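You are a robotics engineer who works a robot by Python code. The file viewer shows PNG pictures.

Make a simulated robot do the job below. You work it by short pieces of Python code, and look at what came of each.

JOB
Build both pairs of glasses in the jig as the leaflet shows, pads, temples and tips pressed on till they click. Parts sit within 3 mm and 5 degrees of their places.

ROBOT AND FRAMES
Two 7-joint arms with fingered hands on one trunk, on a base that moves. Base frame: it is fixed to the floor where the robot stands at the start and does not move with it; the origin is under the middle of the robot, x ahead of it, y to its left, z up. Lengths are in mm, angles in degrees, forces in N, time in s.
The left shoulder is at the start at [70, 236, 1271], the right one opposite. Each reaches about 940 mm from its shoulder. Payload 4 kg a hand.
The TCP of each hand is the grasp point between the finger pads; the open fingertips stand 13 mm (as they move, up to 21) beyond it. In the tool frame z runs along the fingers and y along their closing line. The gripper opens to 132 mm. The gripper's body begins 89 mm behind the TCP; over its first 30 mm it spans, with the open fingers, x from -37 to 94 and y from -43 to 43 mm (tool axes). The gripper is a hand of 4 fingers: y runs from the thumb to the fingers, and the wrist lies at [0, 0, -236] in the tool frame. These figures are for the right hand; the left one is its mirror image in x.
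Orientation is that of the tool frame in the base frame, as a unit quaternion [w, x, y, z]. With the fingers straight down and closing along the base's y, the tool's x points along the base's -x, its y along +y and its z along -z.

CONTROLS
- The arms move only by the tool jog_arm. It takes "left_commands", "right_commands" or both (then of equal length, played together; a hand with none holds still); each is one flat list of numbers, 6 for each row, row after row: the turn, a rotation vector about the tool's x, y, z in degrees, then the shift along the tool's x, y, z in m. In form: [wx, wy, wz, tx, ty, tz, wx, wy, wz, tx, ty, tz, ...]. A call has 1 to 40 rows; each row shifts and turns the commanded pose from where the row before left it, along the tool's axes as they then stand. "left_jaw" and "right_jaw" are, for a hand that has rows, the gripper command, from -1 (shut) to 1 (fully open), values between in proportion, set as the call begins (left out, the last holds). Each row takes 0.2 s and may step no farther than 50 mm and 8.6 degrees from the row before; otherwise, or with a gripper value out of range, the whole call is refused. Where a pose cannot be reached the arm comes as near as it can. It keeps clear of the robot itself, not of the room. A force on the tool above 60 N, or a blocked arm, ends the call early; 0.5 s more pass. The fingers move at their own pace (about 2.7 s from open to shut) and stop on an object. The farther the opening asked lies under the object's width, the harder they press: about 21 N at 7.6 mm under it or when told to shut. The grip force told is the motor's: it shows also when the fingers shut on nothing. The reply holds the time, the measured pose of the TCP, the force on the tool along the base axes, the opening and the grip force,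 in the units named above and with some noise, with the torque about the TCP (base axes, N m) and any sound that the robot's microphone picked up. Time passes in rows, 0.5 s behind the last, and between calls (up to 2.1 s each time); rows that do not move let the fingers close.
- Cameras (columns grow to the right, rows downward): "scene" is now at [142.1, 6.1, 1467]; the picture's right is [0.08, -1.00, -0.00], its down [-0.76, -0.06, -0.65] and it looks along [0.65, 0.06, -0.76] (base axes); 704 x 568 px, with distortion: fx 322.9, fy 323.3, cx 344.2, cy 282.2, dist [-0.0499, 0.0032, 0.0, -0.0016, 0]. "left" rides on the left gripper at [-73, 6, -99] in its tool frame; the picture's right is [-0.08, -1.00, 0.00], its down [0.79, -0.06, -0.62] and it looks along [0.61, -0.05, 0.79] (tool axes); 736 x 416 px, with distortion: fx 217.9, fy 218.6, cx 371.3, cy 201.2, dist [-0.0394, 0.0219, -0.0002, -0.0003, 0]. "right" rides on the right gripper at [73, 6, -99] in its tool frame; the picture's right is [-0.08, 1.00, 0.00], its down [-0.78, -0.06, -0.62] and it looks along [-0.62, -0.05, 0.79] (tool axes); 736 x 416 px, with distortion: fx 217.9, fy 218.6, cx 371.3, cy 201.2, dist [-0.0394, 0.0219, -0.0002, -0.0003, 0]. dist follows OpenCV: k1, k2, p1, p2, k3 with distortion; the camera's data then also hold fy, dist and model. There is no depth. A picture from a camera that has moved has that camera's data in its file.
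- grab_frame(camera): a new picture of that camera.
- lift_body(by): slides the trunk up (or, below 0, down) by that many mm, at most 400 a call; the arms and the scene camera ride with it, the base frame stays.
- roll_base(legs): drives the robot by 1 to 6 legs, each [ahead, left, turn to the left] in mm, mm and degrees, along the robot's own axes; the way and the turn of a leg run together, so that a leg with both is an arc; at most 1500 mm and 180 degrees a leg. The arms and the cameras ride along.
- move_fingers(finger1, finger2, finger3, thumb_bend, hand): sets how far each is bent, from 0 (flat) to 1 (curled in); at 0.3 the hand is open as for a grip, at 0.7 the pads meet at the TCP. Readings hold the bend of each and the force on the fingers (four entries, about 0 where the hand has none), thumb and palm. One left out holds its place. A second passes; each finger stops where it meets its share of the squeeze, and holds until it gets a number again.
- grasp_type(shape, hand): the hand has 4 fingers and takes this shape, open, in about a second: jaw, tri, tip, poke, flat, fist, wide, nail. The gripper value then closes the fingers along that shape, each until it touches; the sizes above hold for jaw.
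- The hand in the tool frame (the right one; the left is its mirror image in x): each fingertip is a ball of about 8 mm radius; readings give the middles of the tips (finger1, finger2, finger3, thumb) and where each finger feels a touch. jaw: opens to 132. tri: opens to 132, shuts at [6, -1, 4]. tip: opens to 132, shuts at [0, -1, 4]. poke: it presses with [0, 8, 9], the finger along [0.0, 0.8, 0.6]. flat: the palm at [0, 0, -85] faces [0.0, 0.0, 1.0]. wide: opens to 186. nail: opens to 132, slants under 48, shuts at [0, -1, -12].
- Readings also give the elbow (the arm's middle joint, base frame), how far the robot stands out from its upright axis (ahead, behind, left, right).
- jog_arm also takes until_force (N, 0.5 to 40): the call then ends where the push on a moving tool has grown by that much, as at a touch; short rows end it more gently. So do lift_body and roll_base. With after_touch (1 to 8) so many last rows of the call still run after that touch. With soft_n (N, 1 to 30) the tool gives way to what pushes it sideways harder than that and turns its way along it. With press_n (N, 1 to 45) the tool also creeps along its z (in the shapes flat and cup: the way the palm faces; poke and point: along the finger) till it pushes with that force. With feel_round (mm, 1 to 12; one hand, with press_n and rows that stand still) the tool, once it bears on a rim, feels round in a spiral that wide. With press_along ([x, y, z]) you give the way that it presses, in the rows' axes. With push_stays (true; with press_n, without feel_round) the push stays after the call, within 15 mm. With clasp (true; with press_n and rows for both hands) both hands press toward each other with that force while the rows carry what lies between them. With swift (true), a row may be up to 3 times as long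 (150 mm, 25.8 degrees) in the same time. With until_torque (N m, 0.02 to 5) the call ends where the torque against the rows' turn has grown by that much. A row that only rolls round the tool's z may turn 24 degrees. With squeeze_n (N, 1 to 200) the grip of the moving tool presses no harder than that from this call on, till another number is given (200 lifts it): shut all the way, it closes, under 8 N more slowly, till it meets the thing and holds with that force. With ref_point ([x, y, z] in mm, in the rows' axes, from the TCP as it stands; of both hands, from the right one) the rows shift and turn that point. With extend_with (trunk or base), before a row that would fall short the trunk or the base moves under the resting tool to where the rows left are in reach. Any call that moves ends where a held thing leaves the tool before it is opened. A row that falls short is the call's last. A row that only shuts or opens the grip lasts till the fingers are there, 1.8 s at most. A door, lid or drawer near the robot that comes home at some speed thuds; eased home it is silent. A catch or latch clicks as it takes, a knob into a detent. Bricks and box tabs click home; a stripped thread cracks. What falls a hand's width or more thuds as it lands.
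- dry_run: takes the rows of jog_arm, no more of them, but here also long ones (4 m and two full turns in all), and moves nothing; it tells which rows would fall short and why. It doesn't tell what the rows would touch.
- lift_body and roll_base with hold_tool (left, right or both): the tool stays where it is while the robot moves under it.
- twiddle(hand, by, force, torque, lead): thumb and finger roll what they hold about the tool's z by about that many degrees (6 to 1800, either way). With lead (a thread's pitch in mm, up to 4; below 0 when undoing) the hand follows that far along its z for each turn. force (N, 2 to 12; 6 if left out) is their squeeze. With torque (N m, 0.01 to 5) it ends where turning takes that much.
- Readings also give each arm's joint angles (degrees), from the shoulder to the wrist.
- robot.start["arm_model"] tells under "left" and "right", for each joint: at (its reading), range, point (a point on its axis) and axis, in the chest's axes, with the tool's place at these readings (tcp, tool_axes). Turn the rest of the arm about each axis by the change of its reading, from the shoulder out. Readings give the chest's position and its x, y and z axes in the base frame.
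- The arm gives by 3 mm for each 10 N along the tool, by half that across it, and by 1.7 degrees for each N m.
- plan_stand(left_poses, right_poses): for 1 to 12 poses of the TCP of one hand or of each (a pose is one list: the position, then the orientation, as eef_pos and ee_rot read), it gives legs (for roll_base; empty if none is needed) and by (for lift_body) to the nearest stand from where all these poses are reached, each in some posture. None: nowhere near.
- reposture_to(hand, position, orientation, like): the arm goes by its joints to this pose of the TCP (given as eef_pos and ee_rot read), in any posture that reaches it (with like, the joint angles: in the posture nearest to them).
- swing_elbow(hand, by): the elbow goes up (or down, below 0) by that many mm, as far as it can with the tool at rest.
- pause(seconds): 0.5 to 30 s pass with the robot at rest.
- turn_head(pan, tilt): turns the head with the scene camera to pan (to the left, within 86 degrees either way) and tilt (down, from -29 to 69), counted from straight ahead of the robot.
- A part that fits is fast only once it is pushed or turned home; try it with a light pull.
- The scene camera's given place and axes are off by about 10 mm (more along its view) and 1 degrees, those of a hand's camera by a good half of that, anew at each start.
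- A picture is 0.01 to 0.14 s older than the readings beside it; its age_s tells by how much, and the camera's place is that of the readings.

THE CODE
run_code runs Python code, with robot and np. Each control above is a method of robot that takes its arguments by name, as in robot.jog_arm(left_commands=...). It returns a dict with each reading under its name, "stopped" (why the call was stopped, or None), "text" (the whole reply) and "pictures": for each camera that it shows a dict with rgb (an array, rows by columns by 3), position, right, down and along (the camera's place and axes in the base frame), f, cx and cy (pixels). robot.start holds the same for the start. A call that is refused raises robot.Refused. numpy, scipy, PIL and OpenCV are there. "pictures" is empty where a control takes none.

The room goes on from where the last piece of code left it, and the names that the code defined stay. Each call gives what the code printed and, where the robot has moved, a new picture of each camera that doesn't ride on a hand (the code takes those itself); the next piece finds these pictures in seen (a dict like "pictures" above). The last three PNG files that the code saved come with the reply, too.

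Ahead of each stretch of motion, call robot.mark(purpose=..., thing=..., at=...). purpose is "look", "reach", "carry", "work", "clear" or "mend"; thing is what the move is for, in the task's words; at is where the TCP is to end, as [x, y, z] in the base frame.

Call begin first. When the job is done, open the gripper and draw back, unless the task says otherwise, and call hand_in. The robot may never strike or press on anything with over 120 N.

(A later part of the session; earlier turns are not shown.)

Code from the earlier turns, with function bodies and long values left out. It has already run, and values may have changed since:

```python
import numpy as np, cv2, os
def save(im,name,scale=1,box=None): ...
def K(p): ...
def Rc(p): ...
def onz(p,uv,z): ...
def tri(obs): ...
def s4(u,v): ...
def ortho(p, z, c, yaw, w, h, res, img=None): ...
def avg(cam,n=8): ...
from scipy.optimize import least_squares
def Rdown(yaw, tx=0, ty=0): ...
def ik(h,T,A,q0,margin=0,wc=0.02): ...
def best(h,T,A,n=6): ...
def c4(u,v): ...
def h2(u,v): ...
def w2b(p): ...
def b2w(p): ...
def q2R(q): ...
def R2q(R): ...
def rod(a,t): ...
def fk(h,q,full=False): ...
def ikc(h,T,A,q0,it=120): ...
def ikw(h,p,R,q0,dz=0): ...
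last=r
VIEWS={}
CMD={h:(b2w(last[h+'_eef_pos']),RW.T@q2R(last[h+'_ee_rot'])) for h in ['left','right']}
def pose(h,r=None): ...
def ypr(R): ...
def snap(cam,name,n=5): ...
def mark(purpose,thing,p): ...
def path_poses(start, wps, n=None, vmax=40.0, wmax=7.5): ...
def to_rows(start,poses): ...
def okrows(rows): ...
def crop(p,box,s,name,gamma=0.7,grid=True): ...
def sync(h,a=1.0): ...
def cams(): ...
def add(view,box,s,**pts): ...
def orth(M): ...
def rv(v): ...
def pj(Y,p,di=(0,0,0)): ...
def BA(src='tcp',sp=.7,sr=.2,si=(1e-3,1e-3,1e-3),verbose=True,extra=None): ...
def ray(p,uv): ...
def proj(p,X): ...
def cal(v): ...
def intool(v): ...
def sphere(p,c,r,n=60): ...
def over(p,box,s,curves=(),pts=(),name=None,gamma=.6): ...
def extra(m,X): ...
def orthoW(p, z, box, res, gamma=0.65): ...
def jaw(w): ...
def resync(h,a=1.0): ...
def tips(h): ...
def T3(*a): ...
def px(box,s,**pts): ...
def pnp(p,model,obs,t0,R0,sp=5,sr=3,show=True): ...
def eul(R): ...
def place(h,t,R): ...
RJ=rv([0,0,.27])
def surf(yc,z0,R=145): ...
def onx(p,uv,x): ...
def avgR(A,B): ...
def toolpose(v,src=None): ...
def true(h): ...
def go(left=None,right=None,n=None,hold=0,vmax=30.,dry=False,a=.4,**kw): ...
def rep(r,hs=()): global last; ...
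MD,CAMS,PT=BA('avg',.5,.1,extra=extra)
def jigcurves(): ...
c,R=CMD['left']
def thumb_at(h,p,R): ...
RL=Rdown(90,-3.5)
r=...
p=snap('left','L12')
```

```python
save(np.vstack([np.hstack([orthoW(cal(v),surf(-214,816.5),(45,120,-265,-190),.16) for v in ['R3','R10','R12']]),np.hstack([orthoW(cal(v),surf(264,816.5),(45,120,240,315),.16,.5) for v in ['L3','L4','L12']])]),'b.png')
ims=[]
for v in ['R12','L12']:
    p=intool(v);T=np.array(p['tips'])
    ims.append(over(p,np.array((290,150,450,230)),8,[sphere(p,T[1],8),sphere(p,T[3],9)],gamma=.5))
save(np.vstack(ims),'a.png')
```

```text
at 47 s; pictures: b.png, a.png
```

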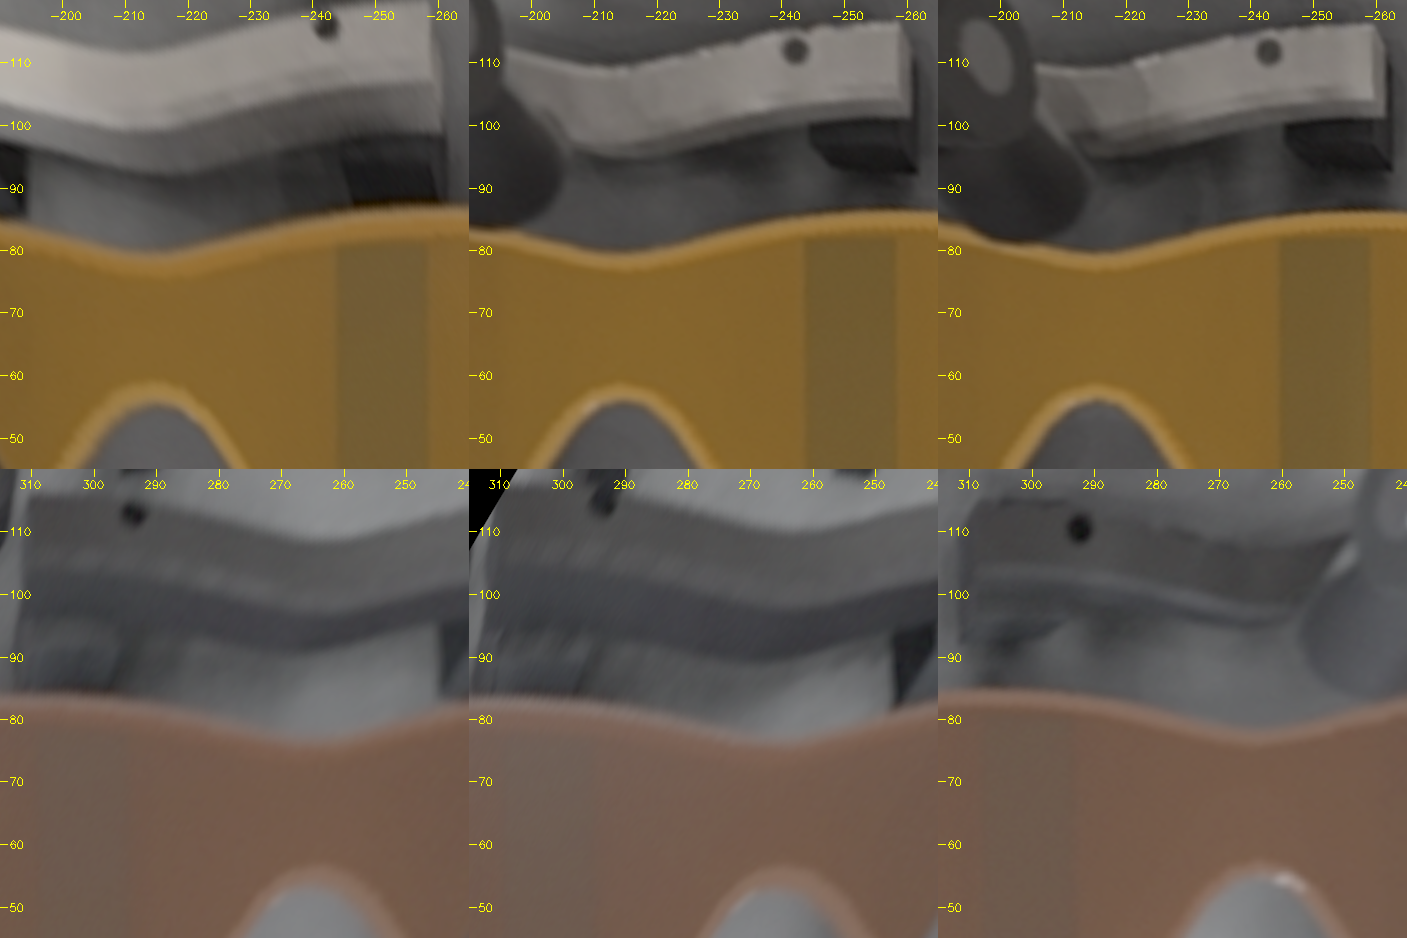

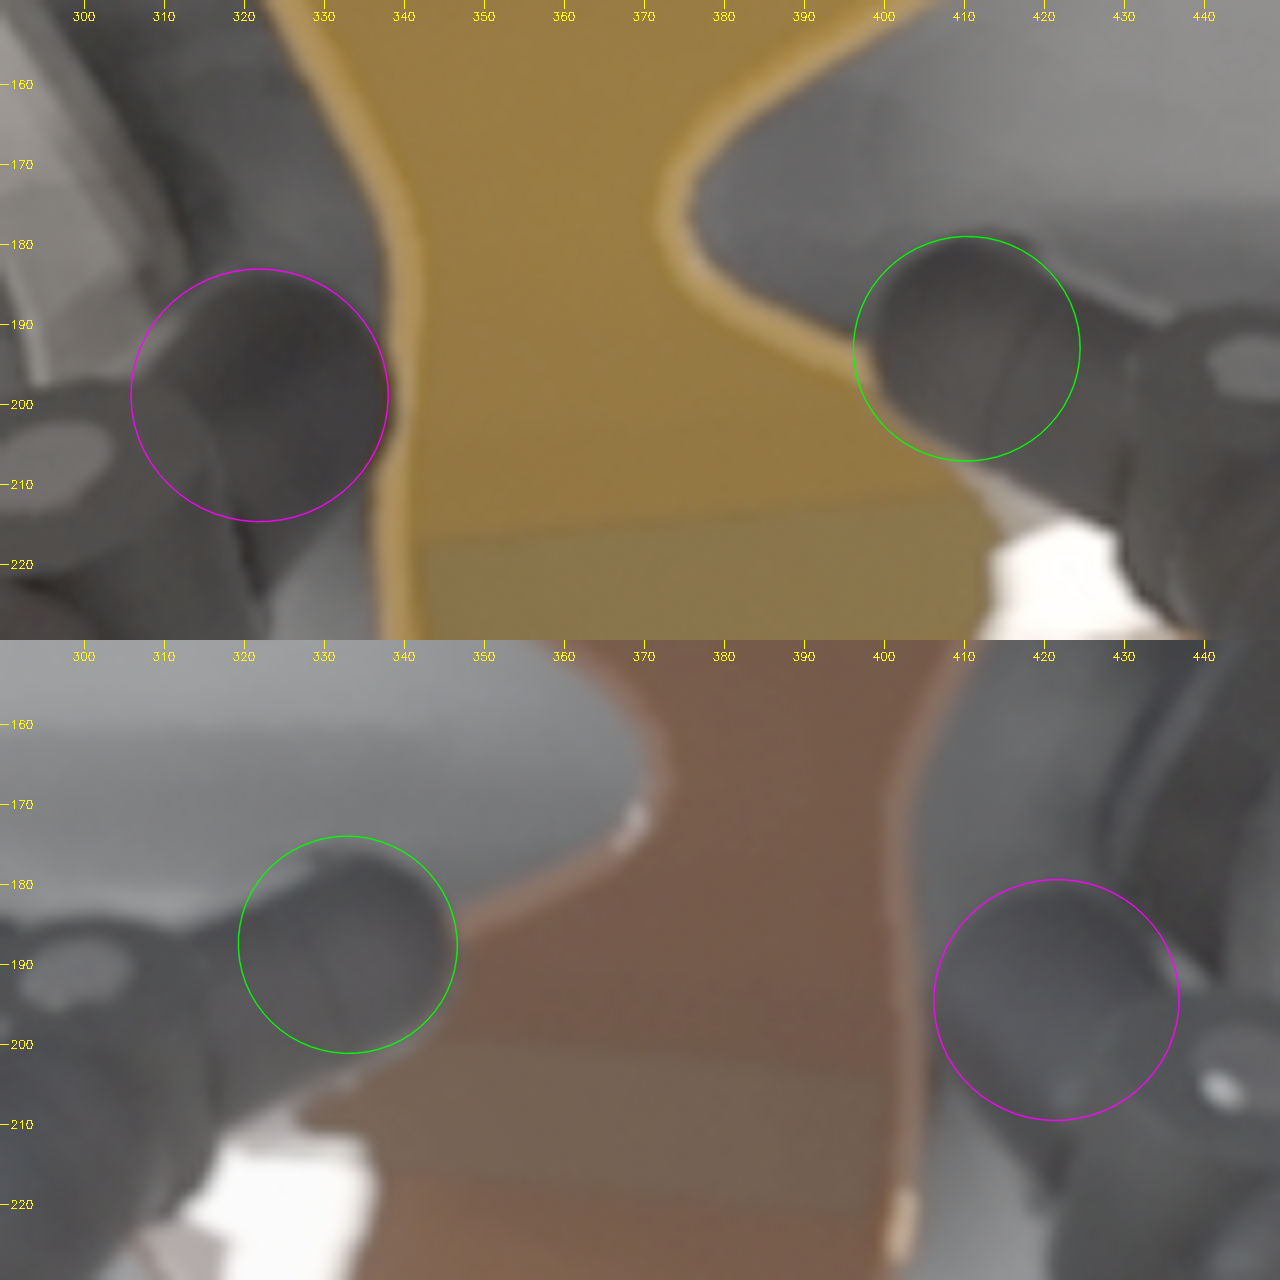

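```python
def tipW(h,i=3):
    t,R=true(h);return t+R@np.array(last[h+'_fingertips'][i])
def rel(h,cur,tgts,R=None): return [(CMD[h][0]+np.array(t,float)-cur,CMD[h][1] if R is None else R) for t in tgts]
wr=rel('right',tipW('right'),[(86.9,-215,828),(86.9,-215,822.8),(80.5,-215,822.5),(83.5,-215,821.8),(84,-215,819.8)])
wl=rel('left',tipW('left'),[(86,264,830),(86,264,822.6),(79.2,264,822.3),(82.2,264,821.6),(82.7,264,819.8)])
def seq(h,wps,ns):
    out=[];s=CMD[h]
    for w,n in zip(wps,ns):
        out+=[(s[0]+(w[0]-s[0])*(i+1)/n,w[1]) for i in range(n)];s=w
    return to_rows(CMD[h],out).ravel().tolist()
mark('reach','the brown lens and the amber lens',wr[-1][0])
ns=[3,2,2,1,1]
r=robot.jog_arm(left_commands=seq('left',wl,ns),right_commands=seq('right',wr,ns),until_force=3);rep(r,['left','right'])
if r['stopped'] is None: CMD['left']=wl[-1];CMD['right']=wr[-1]
for h in ['left','right']: tips(h)
p=snap('right','R13'); p=snap('left','L13')
ims=[]
for v in ['R13','L13']:
    p=intool(v);T=np.array(p['tips'])
    ims.append(over(p,np.array((240,110,500,250)),5,[sphere(p,T[1],8),sphere(p,T[3],9)],gamma=.5))
save(np.vstack(ims),'a.png')
```

```text
t 49.7 stopped None
  left [ 53.8 263.2 825.7] [90.1 -3.4 -0.1] F [ 0.2 -0.2  0.1] w 34.3 g 0.1
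  right [  59.2 -215.1  824.1] [90.1 -3.2 -0. ] F [-0.   0.3  0.9] w 34.4 g 0.0
left true [ 53.8 263.2 825.7] [90.1 -3.4 -0.1] tips tool [ -0.4  25.5   5.6  -0.3 -27.    3.2] W [ 28.  263.6 821.6  80.5 263.5 820.9]
right true [  59.2 -215.1  824.1] [90.1 -3.2 -0. ] tips tool [ -0.8  25.1   5.3   0.3 -25.4   3.3] W [  33.8 -214.4  820.2   84.3 -215.4  819.4]
at 50 s; pictures: scene, a.png
```

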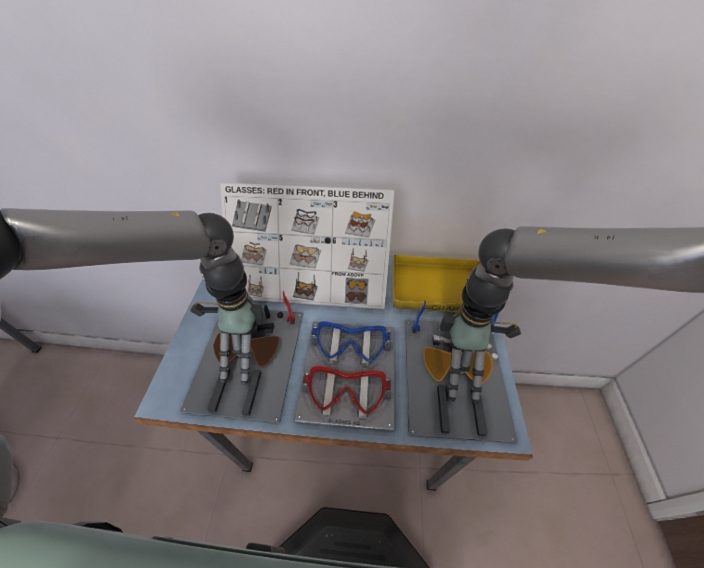

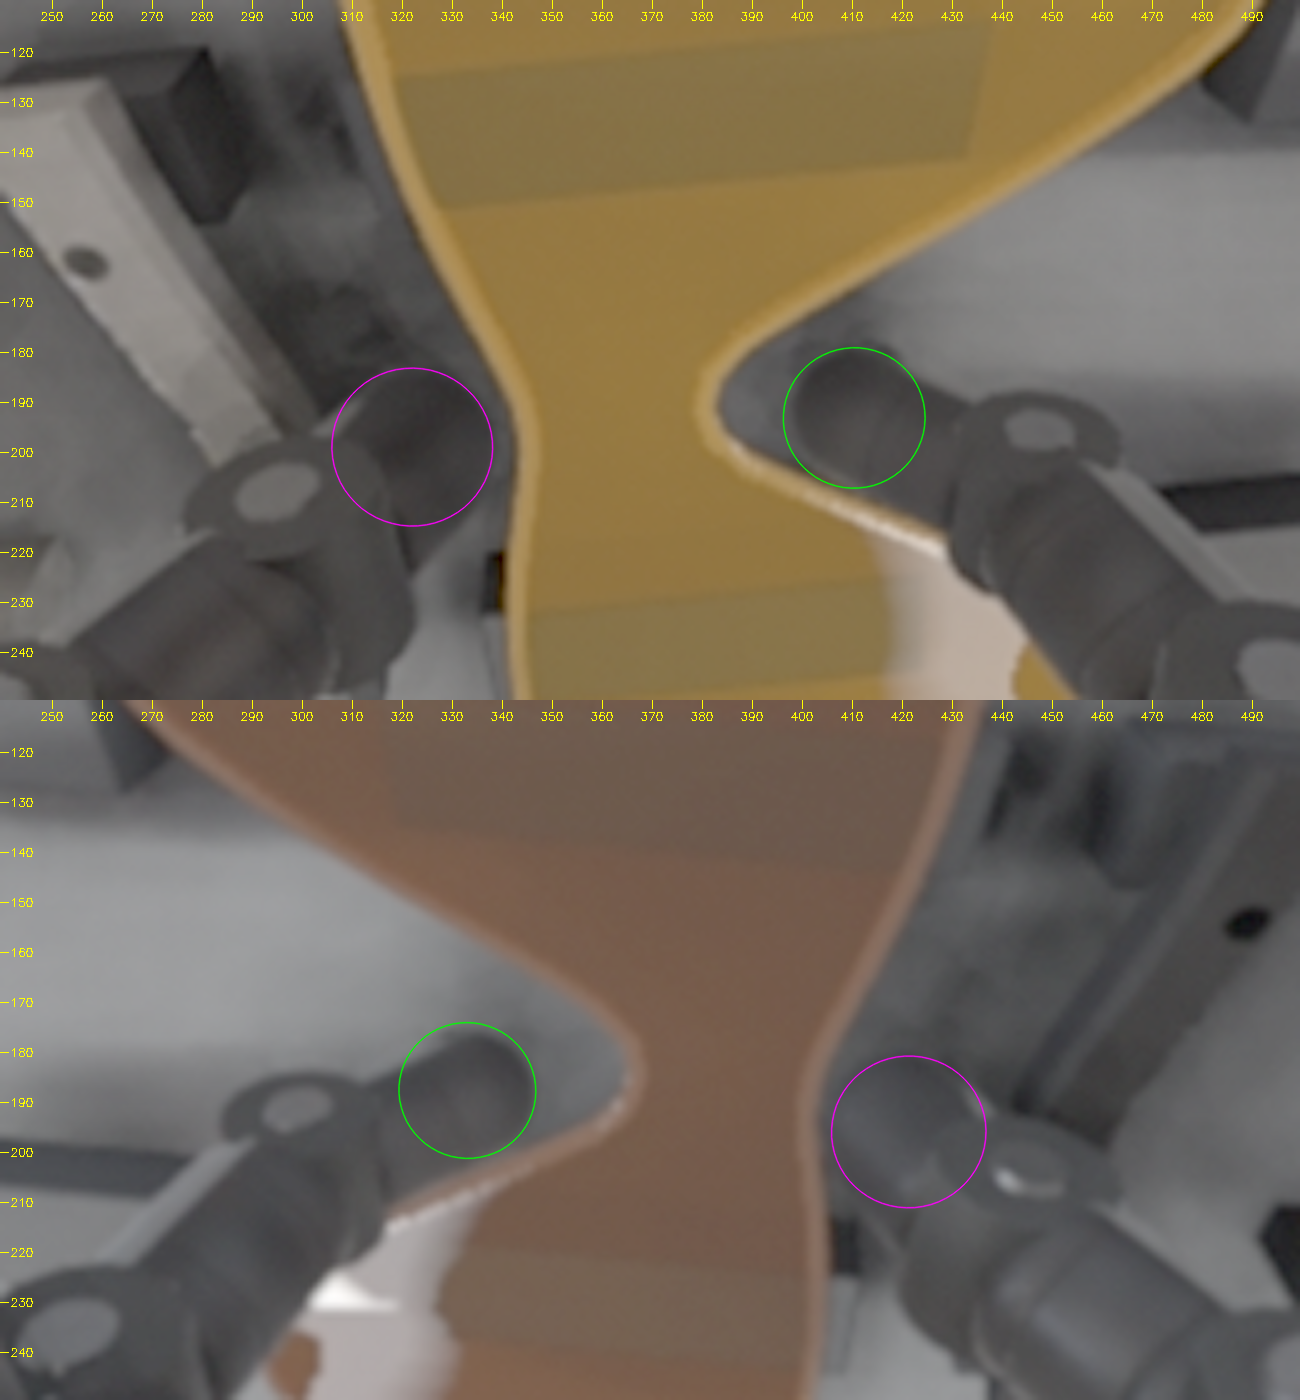

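```python
r=go(left=(CMD['left'][0]+[1.5,0,-1.2],CMD['left'][1]),right=(CMD['right'][0]+[1.3,0,0],CMD['right'][1]),n=1,hold=5,left_jaw=jaw(13),right_jaw=jaw(13),squeeze_n=8)
p=snap('right','R14'); p=snap('left','L14')
ims=[]
for v in ['R14','L14']:
    p=intool(v);T=np.array(p['tips'])
    ims.append(over(p,np.array((240,110,500,250)),5,[sphere(p,T[1],8),sphere(p,T[3],9)],gamma=.5))
save(np.vstack(ims),'a.png')
```

```text
t 51.3 stopped None
  err [-1.  -1.1  1.4] [ 0.1  0.1 -0. ]
  left [ 54.7 263.2 825.9] [90.1 -3.3 -0.1] F [-0.5  0.8  2. ] M [24.5 20.  20. ] w 20.3 g 5.5 ff [0.0, 3.7, 0.0, 0.0, 3.6, 0.0] q [  94.   43. -120.   95.  -64.    3.  -38.]
    tips [  0.2  16.8   4.    0.1 -18.4   3.4] W [ 37.7 263.  822.9  72.9 263.2 821.5] spare [90.3 -1.3 90.4 -2. ]
  err [1.2 0.5 0.5] [-0.   0.2 -0.1]
  right [  60.9 -215.2  825.7] [90.  -3.2 -0.1] F [ 0.7 -0.4  2.6] M [-18.7  -7.1  10. ] w 19.3 g 4.9 ff [0.1, 4.2, 0.0, 0.0, 4.0, 0.1] q [  95.   32. -122.   94.  -62.    5.  -28.]
    tips [ -0.9  16.    4.6  -0.2 -19.5   3.8] W [  44.7 -214.3  822.    80.2 -215.   820.8] spare [91.3 -2.9 91.2 -2.8]
at 51 s; pictures: scene, a.png
```

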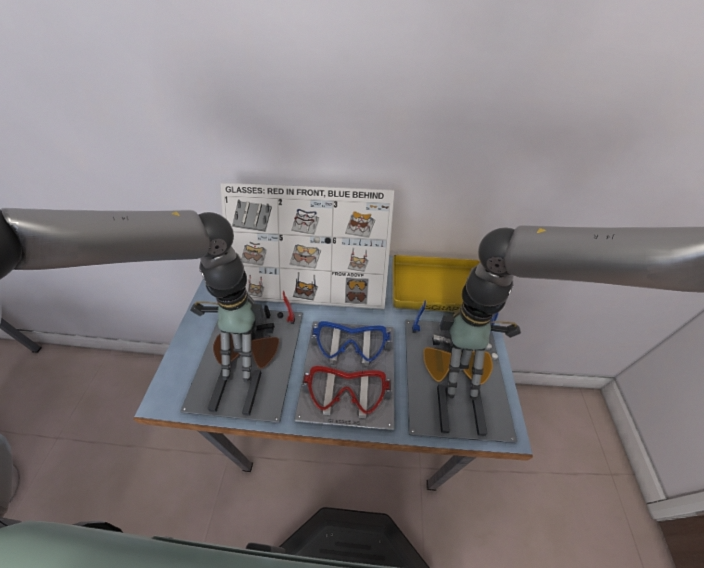

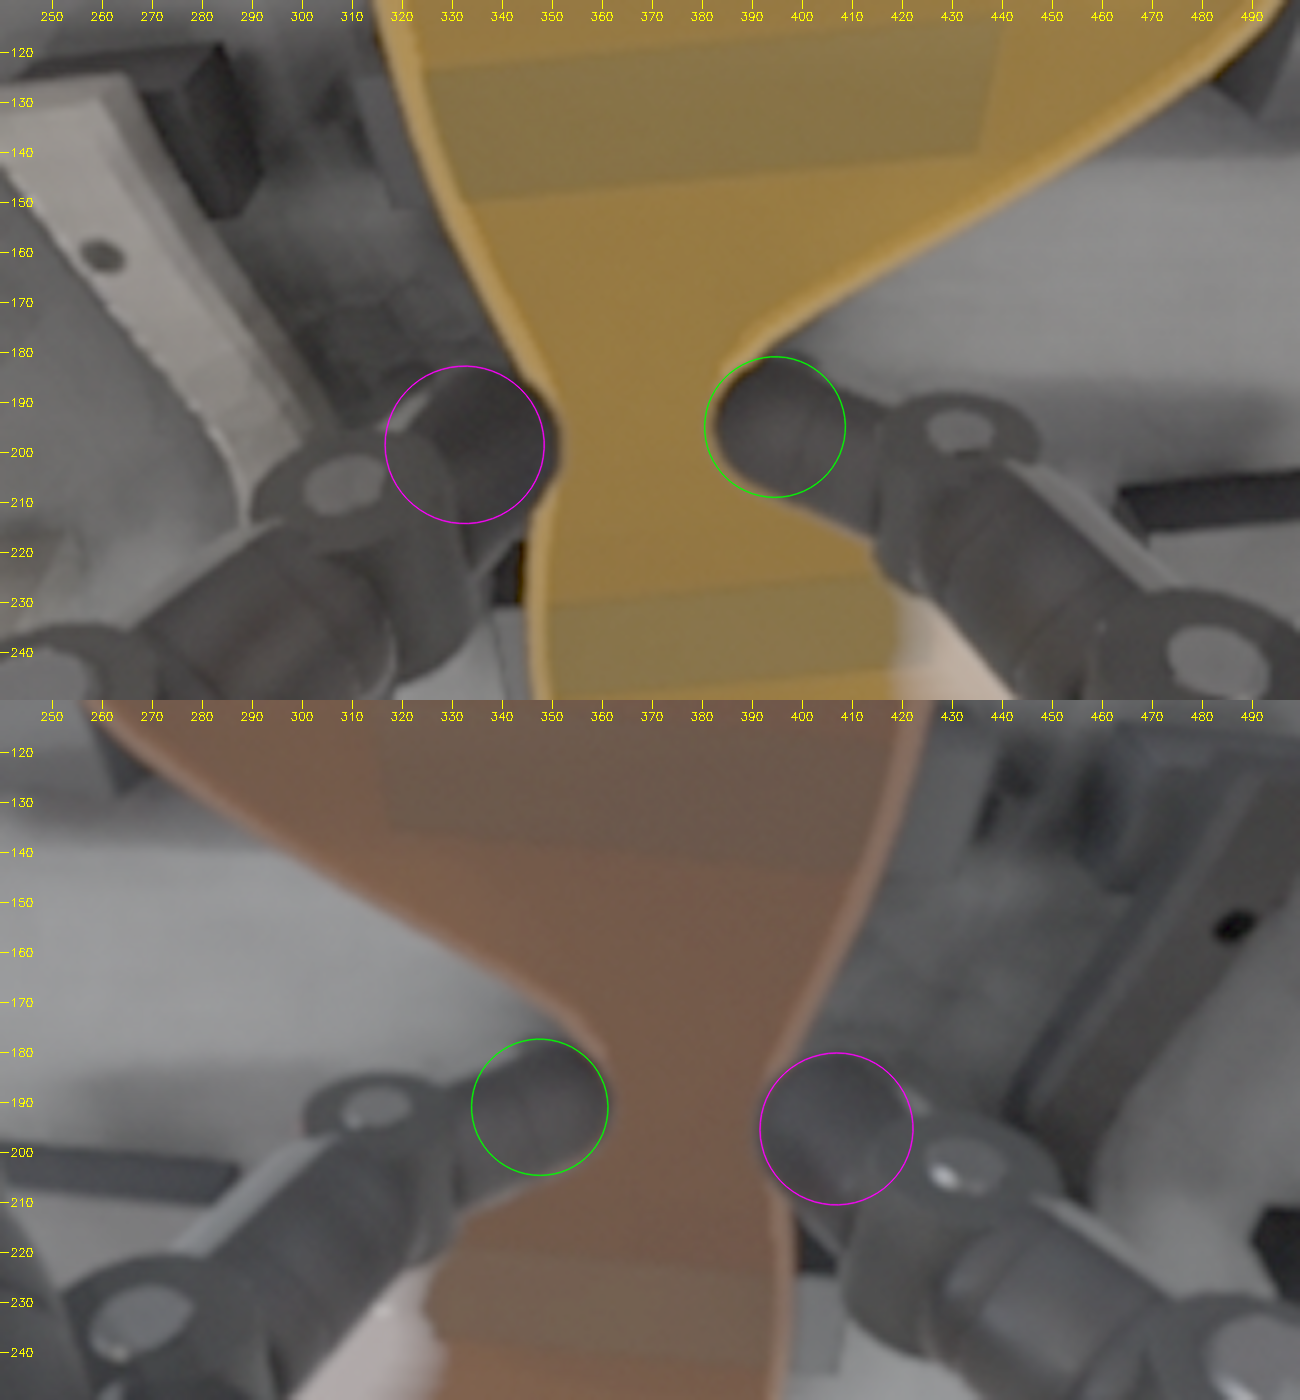

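```python
mark('mend','the grip on both lenses',CMD['right'][0]+[0,0,-3])
r=robot.jog_arm(left_commands=[0]*6,right_commands=[0]*6,left_jaw=jaw(27),right_jaw=jaw(27));rep(r,['left','right'])
for h in ['left','right']: tips(h)
zl=tipW('left',1)[2]+tipW('left',3)[2];zr=tipW('right',1)[2]+tipW('right',3)[2]
print(zl/2,zr/2,CMD['left'][0],CMD['right'][0])
p=snap('right','R14b'); p=snap('left','L14b')
ims=[]
for v in ['R14b','L14b']:
    p=intool(v);T=np.array(p['tips'])
    ims.append(over(p,np.array((240,110,500,250)),5,[sphere(p,T[1],8),sphere(p,T[3],9)],gamma=.5))
save(np.vstack(ims),'a.png')
```

```text
t 52.8 stopped None
  left [ 53.9 263.6 825.3] [90.1 -3.3 -0.1] F [ 0.9  0.8 -0.3] w 26.2 g 0.1
  right [  61.  -215.7  824.6] [90.  -3.2 -0. ] F [-0.1  0.5 -0.1] w 26.3 g 0.1
left true [ 53.9 263.6 825.3] [90.1 -3.3 -0.1] tips tool [  0.7  20.1   4.8   0.3 -21.8   3.2] W [ 33.6 262.8 821.6  75.5 263.3 820.8]
right true [  61.  -215.7  824.6] [90.  -3.2 -0. ] tips tool [  0.1  21.7   5.3   0.4 -22.9   3.7] W [  39.1 -215.8  820.5   83.7 -216.1  819.6]
821.2077289973528 820.076973813151 [ 55.3 263.9 825.1] [  60.2 -215.5  825.4]
at 53 s; pictures: scene, a.png
```

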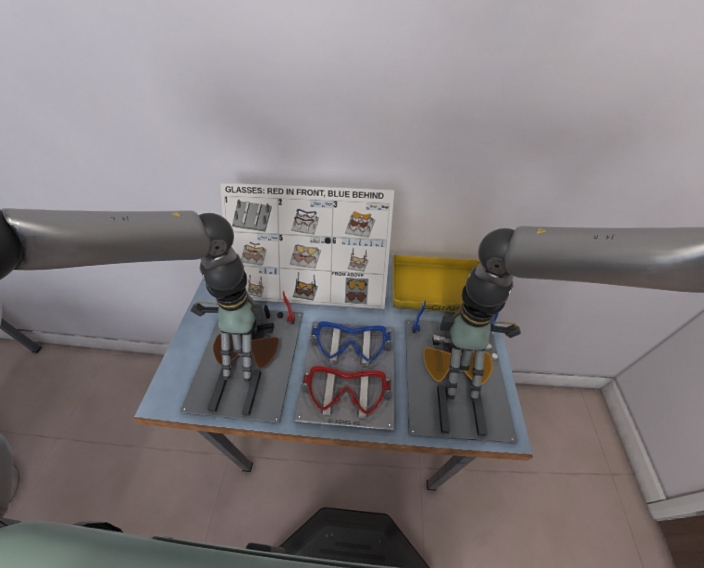

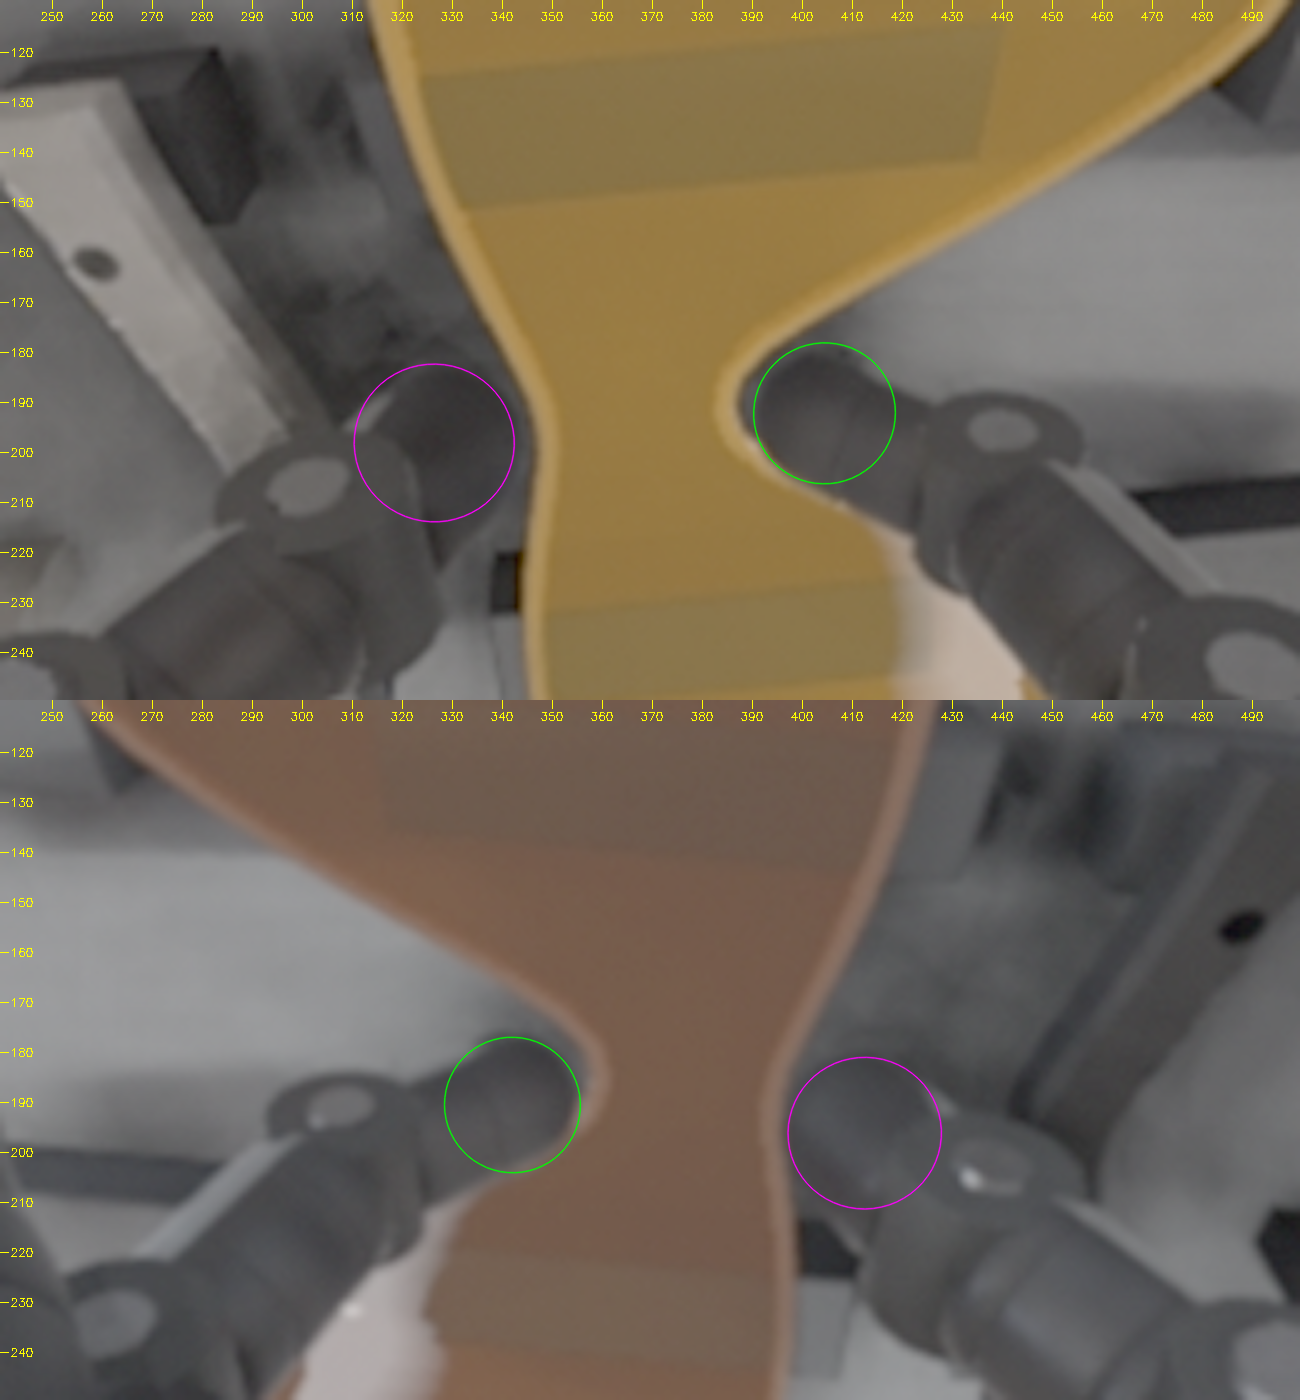

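```python
r=go(left=(CMD['left'][0]+[0,0.3,-3.3],CMD['left'][1]),right=(CMD['right'][0]+[-.5,0,-2.6],CMD['right'][1]),n=1,hold=0,a=0)
r=robot.jog_arm(left_commands=[0]*24,right_commands=[0]*24,left_jaw=jaw(13),right_jaw=jaw(13),squeeze_n=8);rep(r,['left','right'])
for h in ['left','right']: tips(h);print(r[h+'_finger forces'])
p=snap('right','R14'); p=snap('left','L14')
ims=[]
for v in ['R14','L14']:
    p=intool(v);T=np.array(p['tips'])
    ims.append(over(p,np.array((240,110,500,250)),5,[sphere(p,T[1],8),sphere(p,T[3],9)],gamma=.5))
save(np.vstack(ims),'a.png')
```

```text
t 53.5 stopped None
  err [-0.8  0.5 -1.1] [ 0.1  0.1 -0.1]
  left [ 54.5 264.7 820.7] [90.2 -3.3 -0.1] F [-0.9 -0.   0.3] M [18.7  7.1  0. ] w 27.9 g 0.0 ff [0.1, 0.0, 0.0, 0.0, 0.6, 0.1] q [  93.   42. -120.   95.  -64.    3.  -38.]
    tips [ -0.8  21.    4.9   0.3 -21.8   3.2] W [ 33.2 265.4 817.   76.  264.4 816.2] spare [102.6 -12.3 102.2 -12.2]
  err [-0.3 -0.1 -0.6] [0.  0.1 0. ]
  right [  59.4 -215.6  822.2] [90.  -3.2 -0. ] F [-0.5 -0.4  0.1] M [-26.7 -42.2  30. ] w 26.1 g 0.1 ff [0.0, 0.0, 0.0, 0.1, 0.0, 0.0] q [  94.   32. -122.   94.  -61.    4.  -28.]
    tips [  0.1  21.7   5.3   0.4 -22.9   3.7] W [  37.4 -215.7  818.1   82.  -215.9  817.2] spare [101.  -11.  101.5  -9.7]
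t 55.4 stopped None
  left [ 54.6 264.8 820.9] [90.2 -3.3 -0.1] F [0.4 0.6 0.7] w 20.3 g 7.7
  right [  59.4 -215.6  822.1] [90.  -3.2 -0. ] F [0.3 0.1 0.1] w 21.0 g 8.1
left true [ 54.6 264.8 820.9] [90.2 -3.3 -0.1] tips tool [  0.8  17.2   4.7  -0.4 -19.7   2.7] W [ 37.1 264.  817.2  74.1 265.3 817. ]
[0.0, 7.9, 0.0, 0.0, 8.1, 0.0]
right true [  59.4 -215.6  822.1] [90.  -3.2 -0. ] tips tool [ -0.1  17.2   4.6  -0.9 -19.6   3. ] W [  41.9 -215.5  818.5   78.8 -214.6  818. ]
[0.1, 8.3, 0.0, 0.0, 7.7, 0.0]
at 55 s; pictures: scene, a.png
```

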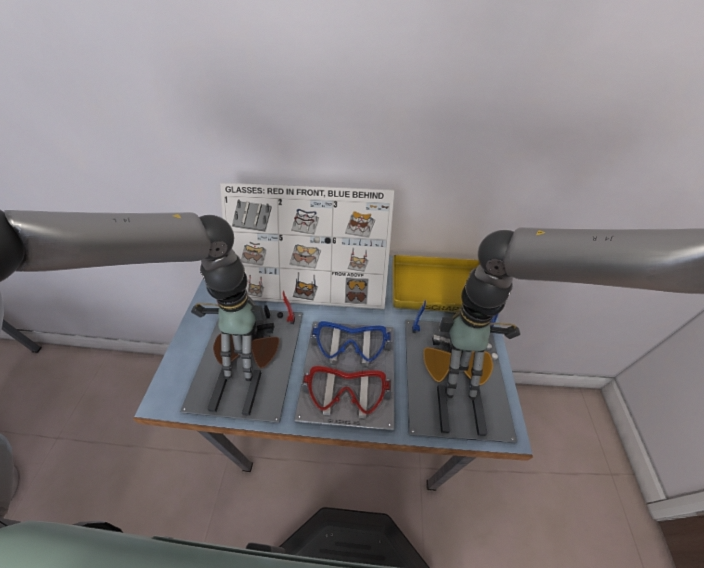

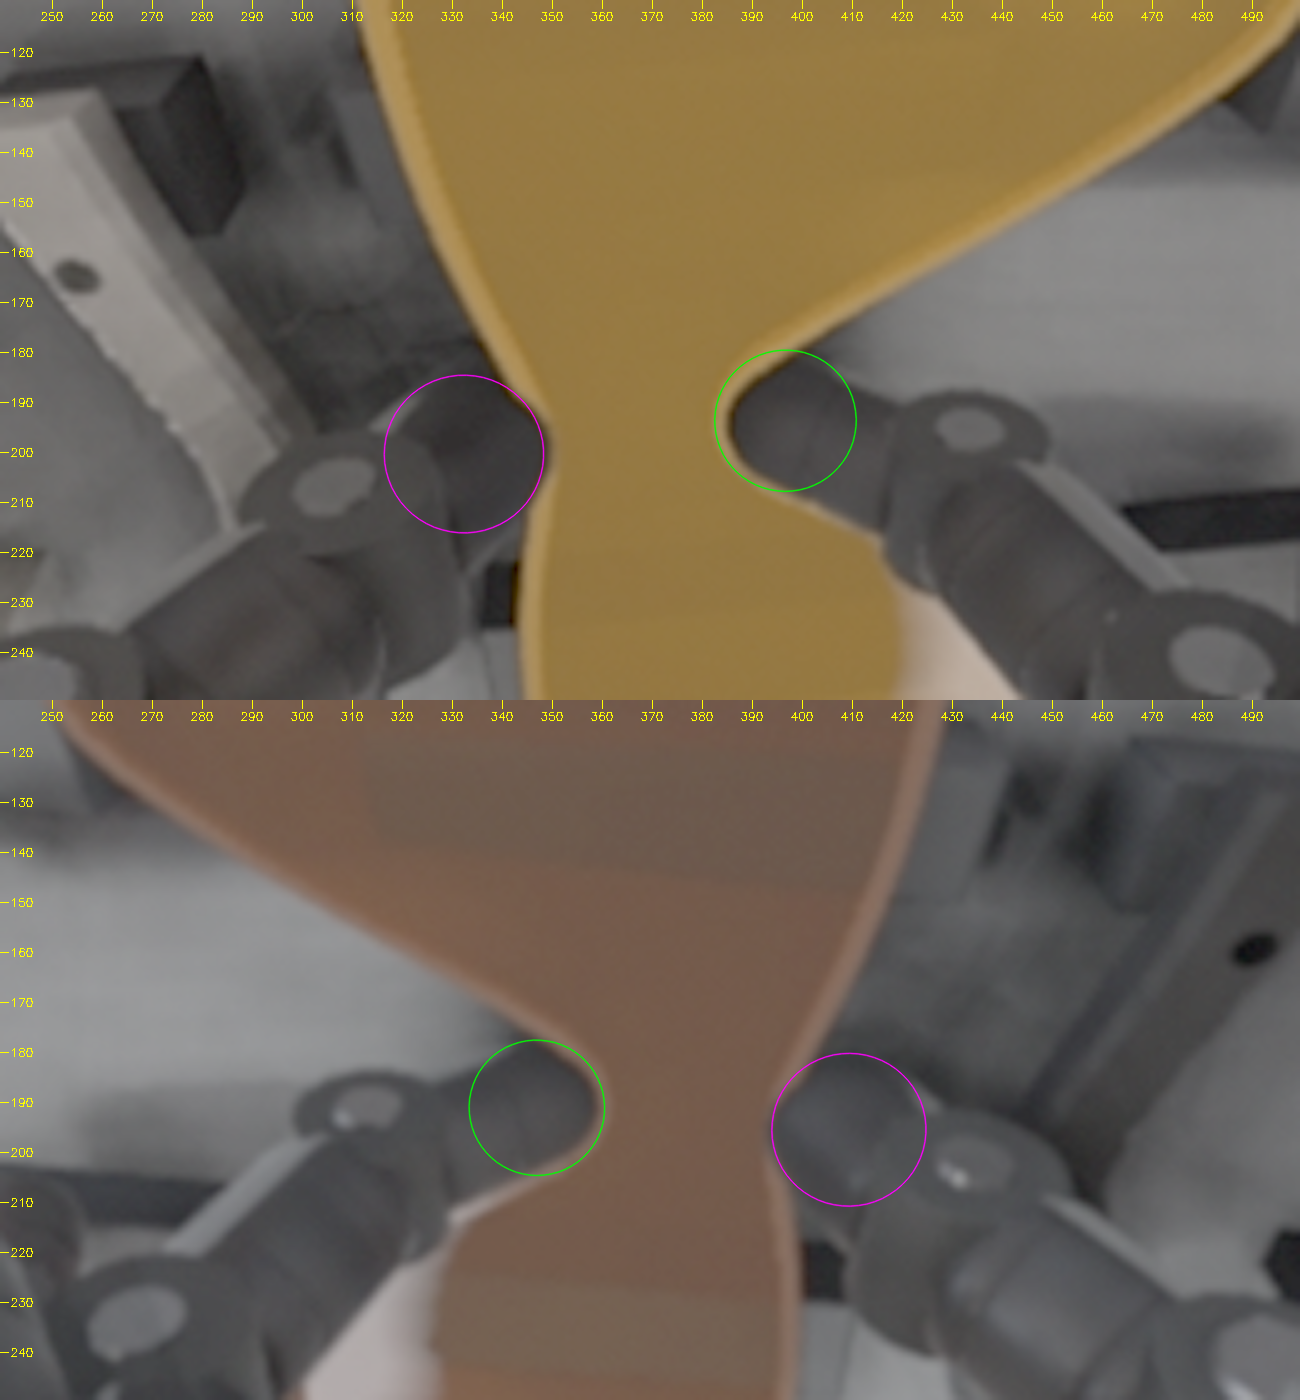

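```python
from scipy.interpolate import CubicSpline
from scipy.ndimage import map_coordinates, gaussian_filter
# half outline (x,y), origin at top notch; y>=0
H0=np.array([[0,0],[1.2,9],[3.6,20],[5.8,33],[6.6,47],[5.7,60],[1.5,70],[-7,74.5],[-20,75],[-33,74.5],[-46,70.5],[-58,63],[-68,55],[-74,45],[-69.5,35.5],[-58,27.5],[-45,20],[-33,13],[-25.5,6.5],[-23.3,0]],float)
def outline(H,n=200):
    Pn=np.vstack([H,(H*[1,-1])[-2::-1]]);s=np.r_[0,np.cumsum(np.linalg.norm(np.diff(np.vstack([H0,(H0*[1,-1])[-2::-1]]),axis=0),axis=1))]
    cs=CubicSpline(s,Pn,bc_type='periodic');u=np.linspace(0,s[-1],n,endpoint=False)
    d=cs(u,1);d/=np.linalg.norm(d,axis=1)[:,None];N=np.c_[d[:,1],-d[:,0]]
    if N[0,0]<0:N=-N
    return cs(u),N
_,_N=outline(H0,2000);_P=outline(H0,2000)[0];HN=np.array([_N[np.argmin(np.linalg.norm(_P-h,axis=1))] for h in H0]);HN[0]=[1,0];HN[-1]=[-1,0]
def lens3(H,Rr,n=200,off=0):
    Q,N=outline(H,n);Q=Q+N*off
    return np.c_[Q,Rr-np.sqrt(Rr*Rr-Q[:,1]**2)],N
def sil(p,t,R,H,Rr,th,n=200):
    Q,N=lens3(H,Rr,n);N3=np.c_[N,np.zeros(len(N))]@R.T;X=t+Q@R.T
    facing=((p['position']-X)*N3).sum(1)>0
    X=X-np.outer(facing,R[:,2])*th
    uv=proj(p,X);tg=proj(p,X+0.1*np.cross([0,0,1],np.c_[N,np.zeros(len(N))])@R.T+0.1*np.outer(Q[:,1]/Rr*N[:,0],R[:,2]))-uv
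    nn=np.c_[tg[:,1],-tg[:,0]];nn/=np.linalg.norm(nn,axis=1)[:,None]
    sg=np.sign(((proj(p,X+.1*N3+0.1*np.outer(Q[:,1]/Rr*N[:,1],R[:,2]))-uv)*nn).sum(1));return uv,nn*sg[:,None]
def edges(sig,uv,nn,w=4,thr=2.5):
    d=np.arange(-w-1,w+1.01,.25);S_=map_coordinates(sig,[uv[:,1,None]+nn[:,1,None]*d,uv[:,0,None]+nn[:,0,None]*d],order=3,mode='nearest')
    g=-np.gradient(S_,.25,axis=1);g[:,:4]=0;g[:,-4:]=0;k=g.argmax(1);i=np.arange(len(uv));k=np.clip(k,1,len(d)-2)
    a,b,c=g[i,k-1],g[i,k],g[i,k+1];dd=d[k]+.25*np.clip(.5*(a-c)/np.minimum(a-2*b+c,-1e-6),-1,1)
    ok=(b>thr)&(k>4)&(k<len(d)-5)&(uv[:,0]>3)&(uv[:,0]<732)&(uv[:,1]>3)&(uv[:,1]<412)
    return uv+nn*dd[:,None],ok
def gb(p): 
    im=p['rgb'].astype(float);return gaussian_filter(im[...,1]-im[...,2],.6)
def fitlens(views,t0,thr):
    ps=[cal(v) for v in views];sg=[gb(p) for p in ps];nv=len(ps)
    x=np.r_[np.zeros(6),145,2,np.zeros(len(H0)),np.zeros(3*nv)]
    def un(x): return t0+x[:3],rv(x[3:6]),H0+HN*x[8:8+len(H0),None],x[6],x[7],x[8+len(H0):].reshape(-1,3)
    for w in [5,3,2]:
        t,R,H,Rr,th,D=un(x);E=[]
        for p,s,d in zip(ps,sg,D):
            uv,nn=sil(p,t+d,R,H,Rr,th);e,ok=edges(s,uv,nn,w,thr);E.append((e,nn,ok))
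        def f(x):
            t,R,H,Rr,th,D=un(x)
            return np.concatenate([(((sil(p,t+d,R,H,Rr,th)[0]-e)*nn).sum(1)*ok)/.4 for p,d,(e,nn,ok) in zip(ps,D,E)]+[D.ravel()/.15,x[8:8+len(H0)]/3,[x[8]/.01,(x[7]-2)/.5]])
        s=least_squares(f,x,loss='cauchy',x_scale='jac',max_nfev=15);x=s.x
    t,R,H,Rr,th,D=un(x);print(t,eul(R),Rr,th,'medres',np.median(np.abs(s.fun[s.fun!=0]))*.4,[int(e[2].sum()) for e in E]);print(D,x[8:8+len(H0)])
    return t,R,H,Rr,th
LA=fitlens(['R0','R1','R2b','R3','R4','R10','R12'],np.array([79.6,-214.6,816.5]),4)
LB=fitlens(['L0','L1','L2b','L3','L4','L6','L12'],np.array([77.3,264.2,816.5]),1.5)
```

```text
[  80.2 -213.9  815.8] [-0.1 -0.   0.3] 139.5229889802216 0.7944914033315994 medres 0.1060742590196117 [200, 195, 155, 168, 138, 178, 176]
[[ 0.  -0.3  0. ]
 [-0.1 -0.6  0. ]
 [ 0.   0.1  0.1]
 [ 0.  -0.  -0.1]
 [ 0.1  0.  -0.1]
 [-0.7  0.1 -0. ]
 [-0.7 -0.6  0. ]] [ 0.   0.2  0.6  0.5 -0.1 -0.9 -1.3 -0.5  0.3  0.6  0.9  1.5  1.3  0.1 -0.7  0.5  1.2  1.2  0.6 -0. ]
[ 76.9 265.4 816.6] [0.3 0.3 0.4] 140.1044875948279 0.9185615270954574 medres 0.23598745888542175 [195, 126, 181, 168, 140, 154, 170]
[[ 0.   0.1 -2.1]
 [ 0.3 -0.4  0. ]
 [-0.  -0.8 -0.4]
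 [-0.1 -0.2 -0. ]
 [-0.3  0.1 -0.2]
 [ 0.1  0.   0.1]
 [ 1.1 -1.2  0.1]] [-0.   0.2  0.6  0.8 -0.  -0.9 -1.2 -0.6  0.1  0.2  0.4  0.9  0.7 -0.5 -1.1  0.2  0.9  0.9  0.2 -0.5]
at 55 s; pictures: none, as the robot has not moved
```

```python
HL=LA[2];RC=140.
QL,NL=outline(HL,200)
def band(p,t,R,off,zt,zb,sign,mask=None):
    # sign=+1: outer boundary of material, -1: boundary of a hole. offsets are measured along the curved surface
    Q=QL.copy();N=NL
    th=np.arcsin(Q[:,1]/RC);x=Q[:,0]+N[:,0]*off;th=th+N[:,1]*off/RC
    def P3(x,th,h): return np.c_[x,RC*np.sin(th),RC-RC*np.cos(th)+h]
    N3=np.c_[N[:,0],N[:,1]*np.cos(th),np.zeros(len(th))]*sign
    X=t+P3(x,th,zt)@R.T;facing=((p['position']-X)*(N3@R.T)).sum(1)>0
    h=np.where(facing,zb,zt);X=t+P3(x,th,h)@R.T;uv=proj(p,X)
    tg=proj(p,t+P3(x-.1*N[:,1],th+.1*N[:,0]/RC,h)@R.T)-uv
    nn=np.c_[tg[:,1],-tg[:,0]];nn/=np.linalg.norm(nn,axis=1)[:,None]
    sg=np.sign(((proj(p,t+P3(x+.1*sign*N[:,0],th+.1*sign*N[:,1]/RC,h)@R.T)-uv)*nn).sum(1))
    return uv,nn*sg[:,None],X
def csig(p,c):
    im=p['rgb'].astype(float)
    return gaussian_filter({'blue':im[...,2]-im[...,0],'red':im[...,0]-im[...,1],'lens':im[...,1]-im[...,2]}[c],.6)
MO=(QL[:,0]<-44)|((np.abs(QL[:,1])<40)&(QL[:,0]<-15))
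MO&=~((np.abs(QL[:,1])<40)&(QL[:,0]<-42)&(QL[:,0]>-60))
def fitframe(views,t0,c):
    ps=[cal(v) for v in views];sg=[csig(p,c) for p in ps];nv=len(ps)
    x=np.r_[np.zeros(6),2.5,2.5,2.5,2.5,np.zeros(3*nv)]
    def cur(p,x,d):
        t=t0+x[:3]+d;R=rv(x[3:6]);return [band(p,t,R,-x[6],0,-x[8],-1),band(p,t,R,x[7],x[9],-x[8],1)]
    for w in [5,3,2]:
        E=[]
        for p,s,d in zip(ps,sg,x[10:].reshape(-1,3)):
            e_=[]
            for j,(uv,nn,X) in enumerate(cur(p,x,d)):
                e,ok=edges(s,uv,nn,w,4);e_.append((e,nn,ok&(MO if j else True)))
            E.append(e_)
        def f(x):
            D=x[10:].reshape(-1,3)
            return np.concatenate([((c_[0]-e)*nn).sum(1)*ok/.4 for p,d,e_ in zip(ps,D,E) for c_,(e,nn,ok) in zip(cur(p,x,d),e_)]+[D.ravel()/.15])
        s=least_squares(f,x,loss='cauchy',x_scale='jac',max_nfev=15);x=s.x
    with np.printoptions(precision=2): print(t0+x[:3],x[3:6],'a,b,tb,hw',x[6:10],'medres',np.median(np.abs(s.fun[s.fun!=0]))*.4)
    return t0+x[:3],rv(x[3:6]),x[6:10]
FB=fitframe(['R0','R1','R2b','R3','R4'],np.array([-27,-214.8,814.5]),'blue')
FR=fitframe(['L0','L1','L2b','L3','L4'],np.array([-31,262.6,815]),'red')
t,R,g=FB;p=cal('R4')
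over(p,np.array((250,0,520,340)),4.5,[band(p,t,R,-g[0],0,-g[2],-1)[2],band(p,t,R,g[1],g[3],-g[2],1)[2],band(p,t,R,0.5,g[3],g[3],1)[2]],name='a.png',gamma=.5);
for F,c in [(FB,'b'),(FR,'r')]:
    print({n:F[1].T@(PT[n]-F[0]) for n in PT if n[0]==c and n[1] in 'ehtp'})
```

```text
[ -23.8  -214.69  814.14] [-0.15 -0.12  0.17] a,b,tb,hw [2.75 3.69 0.29 3.03] medres 0.2031862984683285
[-28.39 262.52 813.89] [-0.64  0.56  0.89] a,b,tb,hw [2.67 3.92 0.59 2.6 ] medres 0.18070678891695377
{'beLf': array([-30.1,  85.3,  29.9]), 'beLr': array([-14.6,  85.6,  29.6]), 'beRf': array([-30.3, -87.6,  23. ]), 'beRfi': array([-29.9, -77.8,  28.3]), 'beRr': array([-14.3, -88.2,  26. ]), 'beRri': array([-14.2, -77.8,  28. ]), 'bhL': array([10.4, 30.3,  8.1]), 'bhR': array([ 10.2, -30.2,   8.2]), 'bpL': array([-51.8,  16. ,   7.2]), 'bpR': array([-51.6, -16.4,   5.4]), 'btL': array([-22.2,  82.9,  37.3])}
{'reLf': array([-29.5,  87.8,  29.4]), 'reLfi': array([-30. ,  77.6,  31.5]), 'reLr': array([-14.9,  88.1,  26.2]), 'reLri': array([-14.2,  78.1,  27.9]), 'reRf': array([-29.7, -87.6,  28.4]), 'reRr': array([-14.6, -86.5,  29. ]), 'rhL': array([10. , 30.7, 10. ]), 'rhR': array([ 10.5, -29.4,   9.2]), 'rpL': array([-51.3,  16.9,   7.5]), 'rpR': array([-51.1, -16.1,   7.5]), 'rtR': array([-22.4, -83.6,  37.4])}
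at 55 s; pictures: a.png
```

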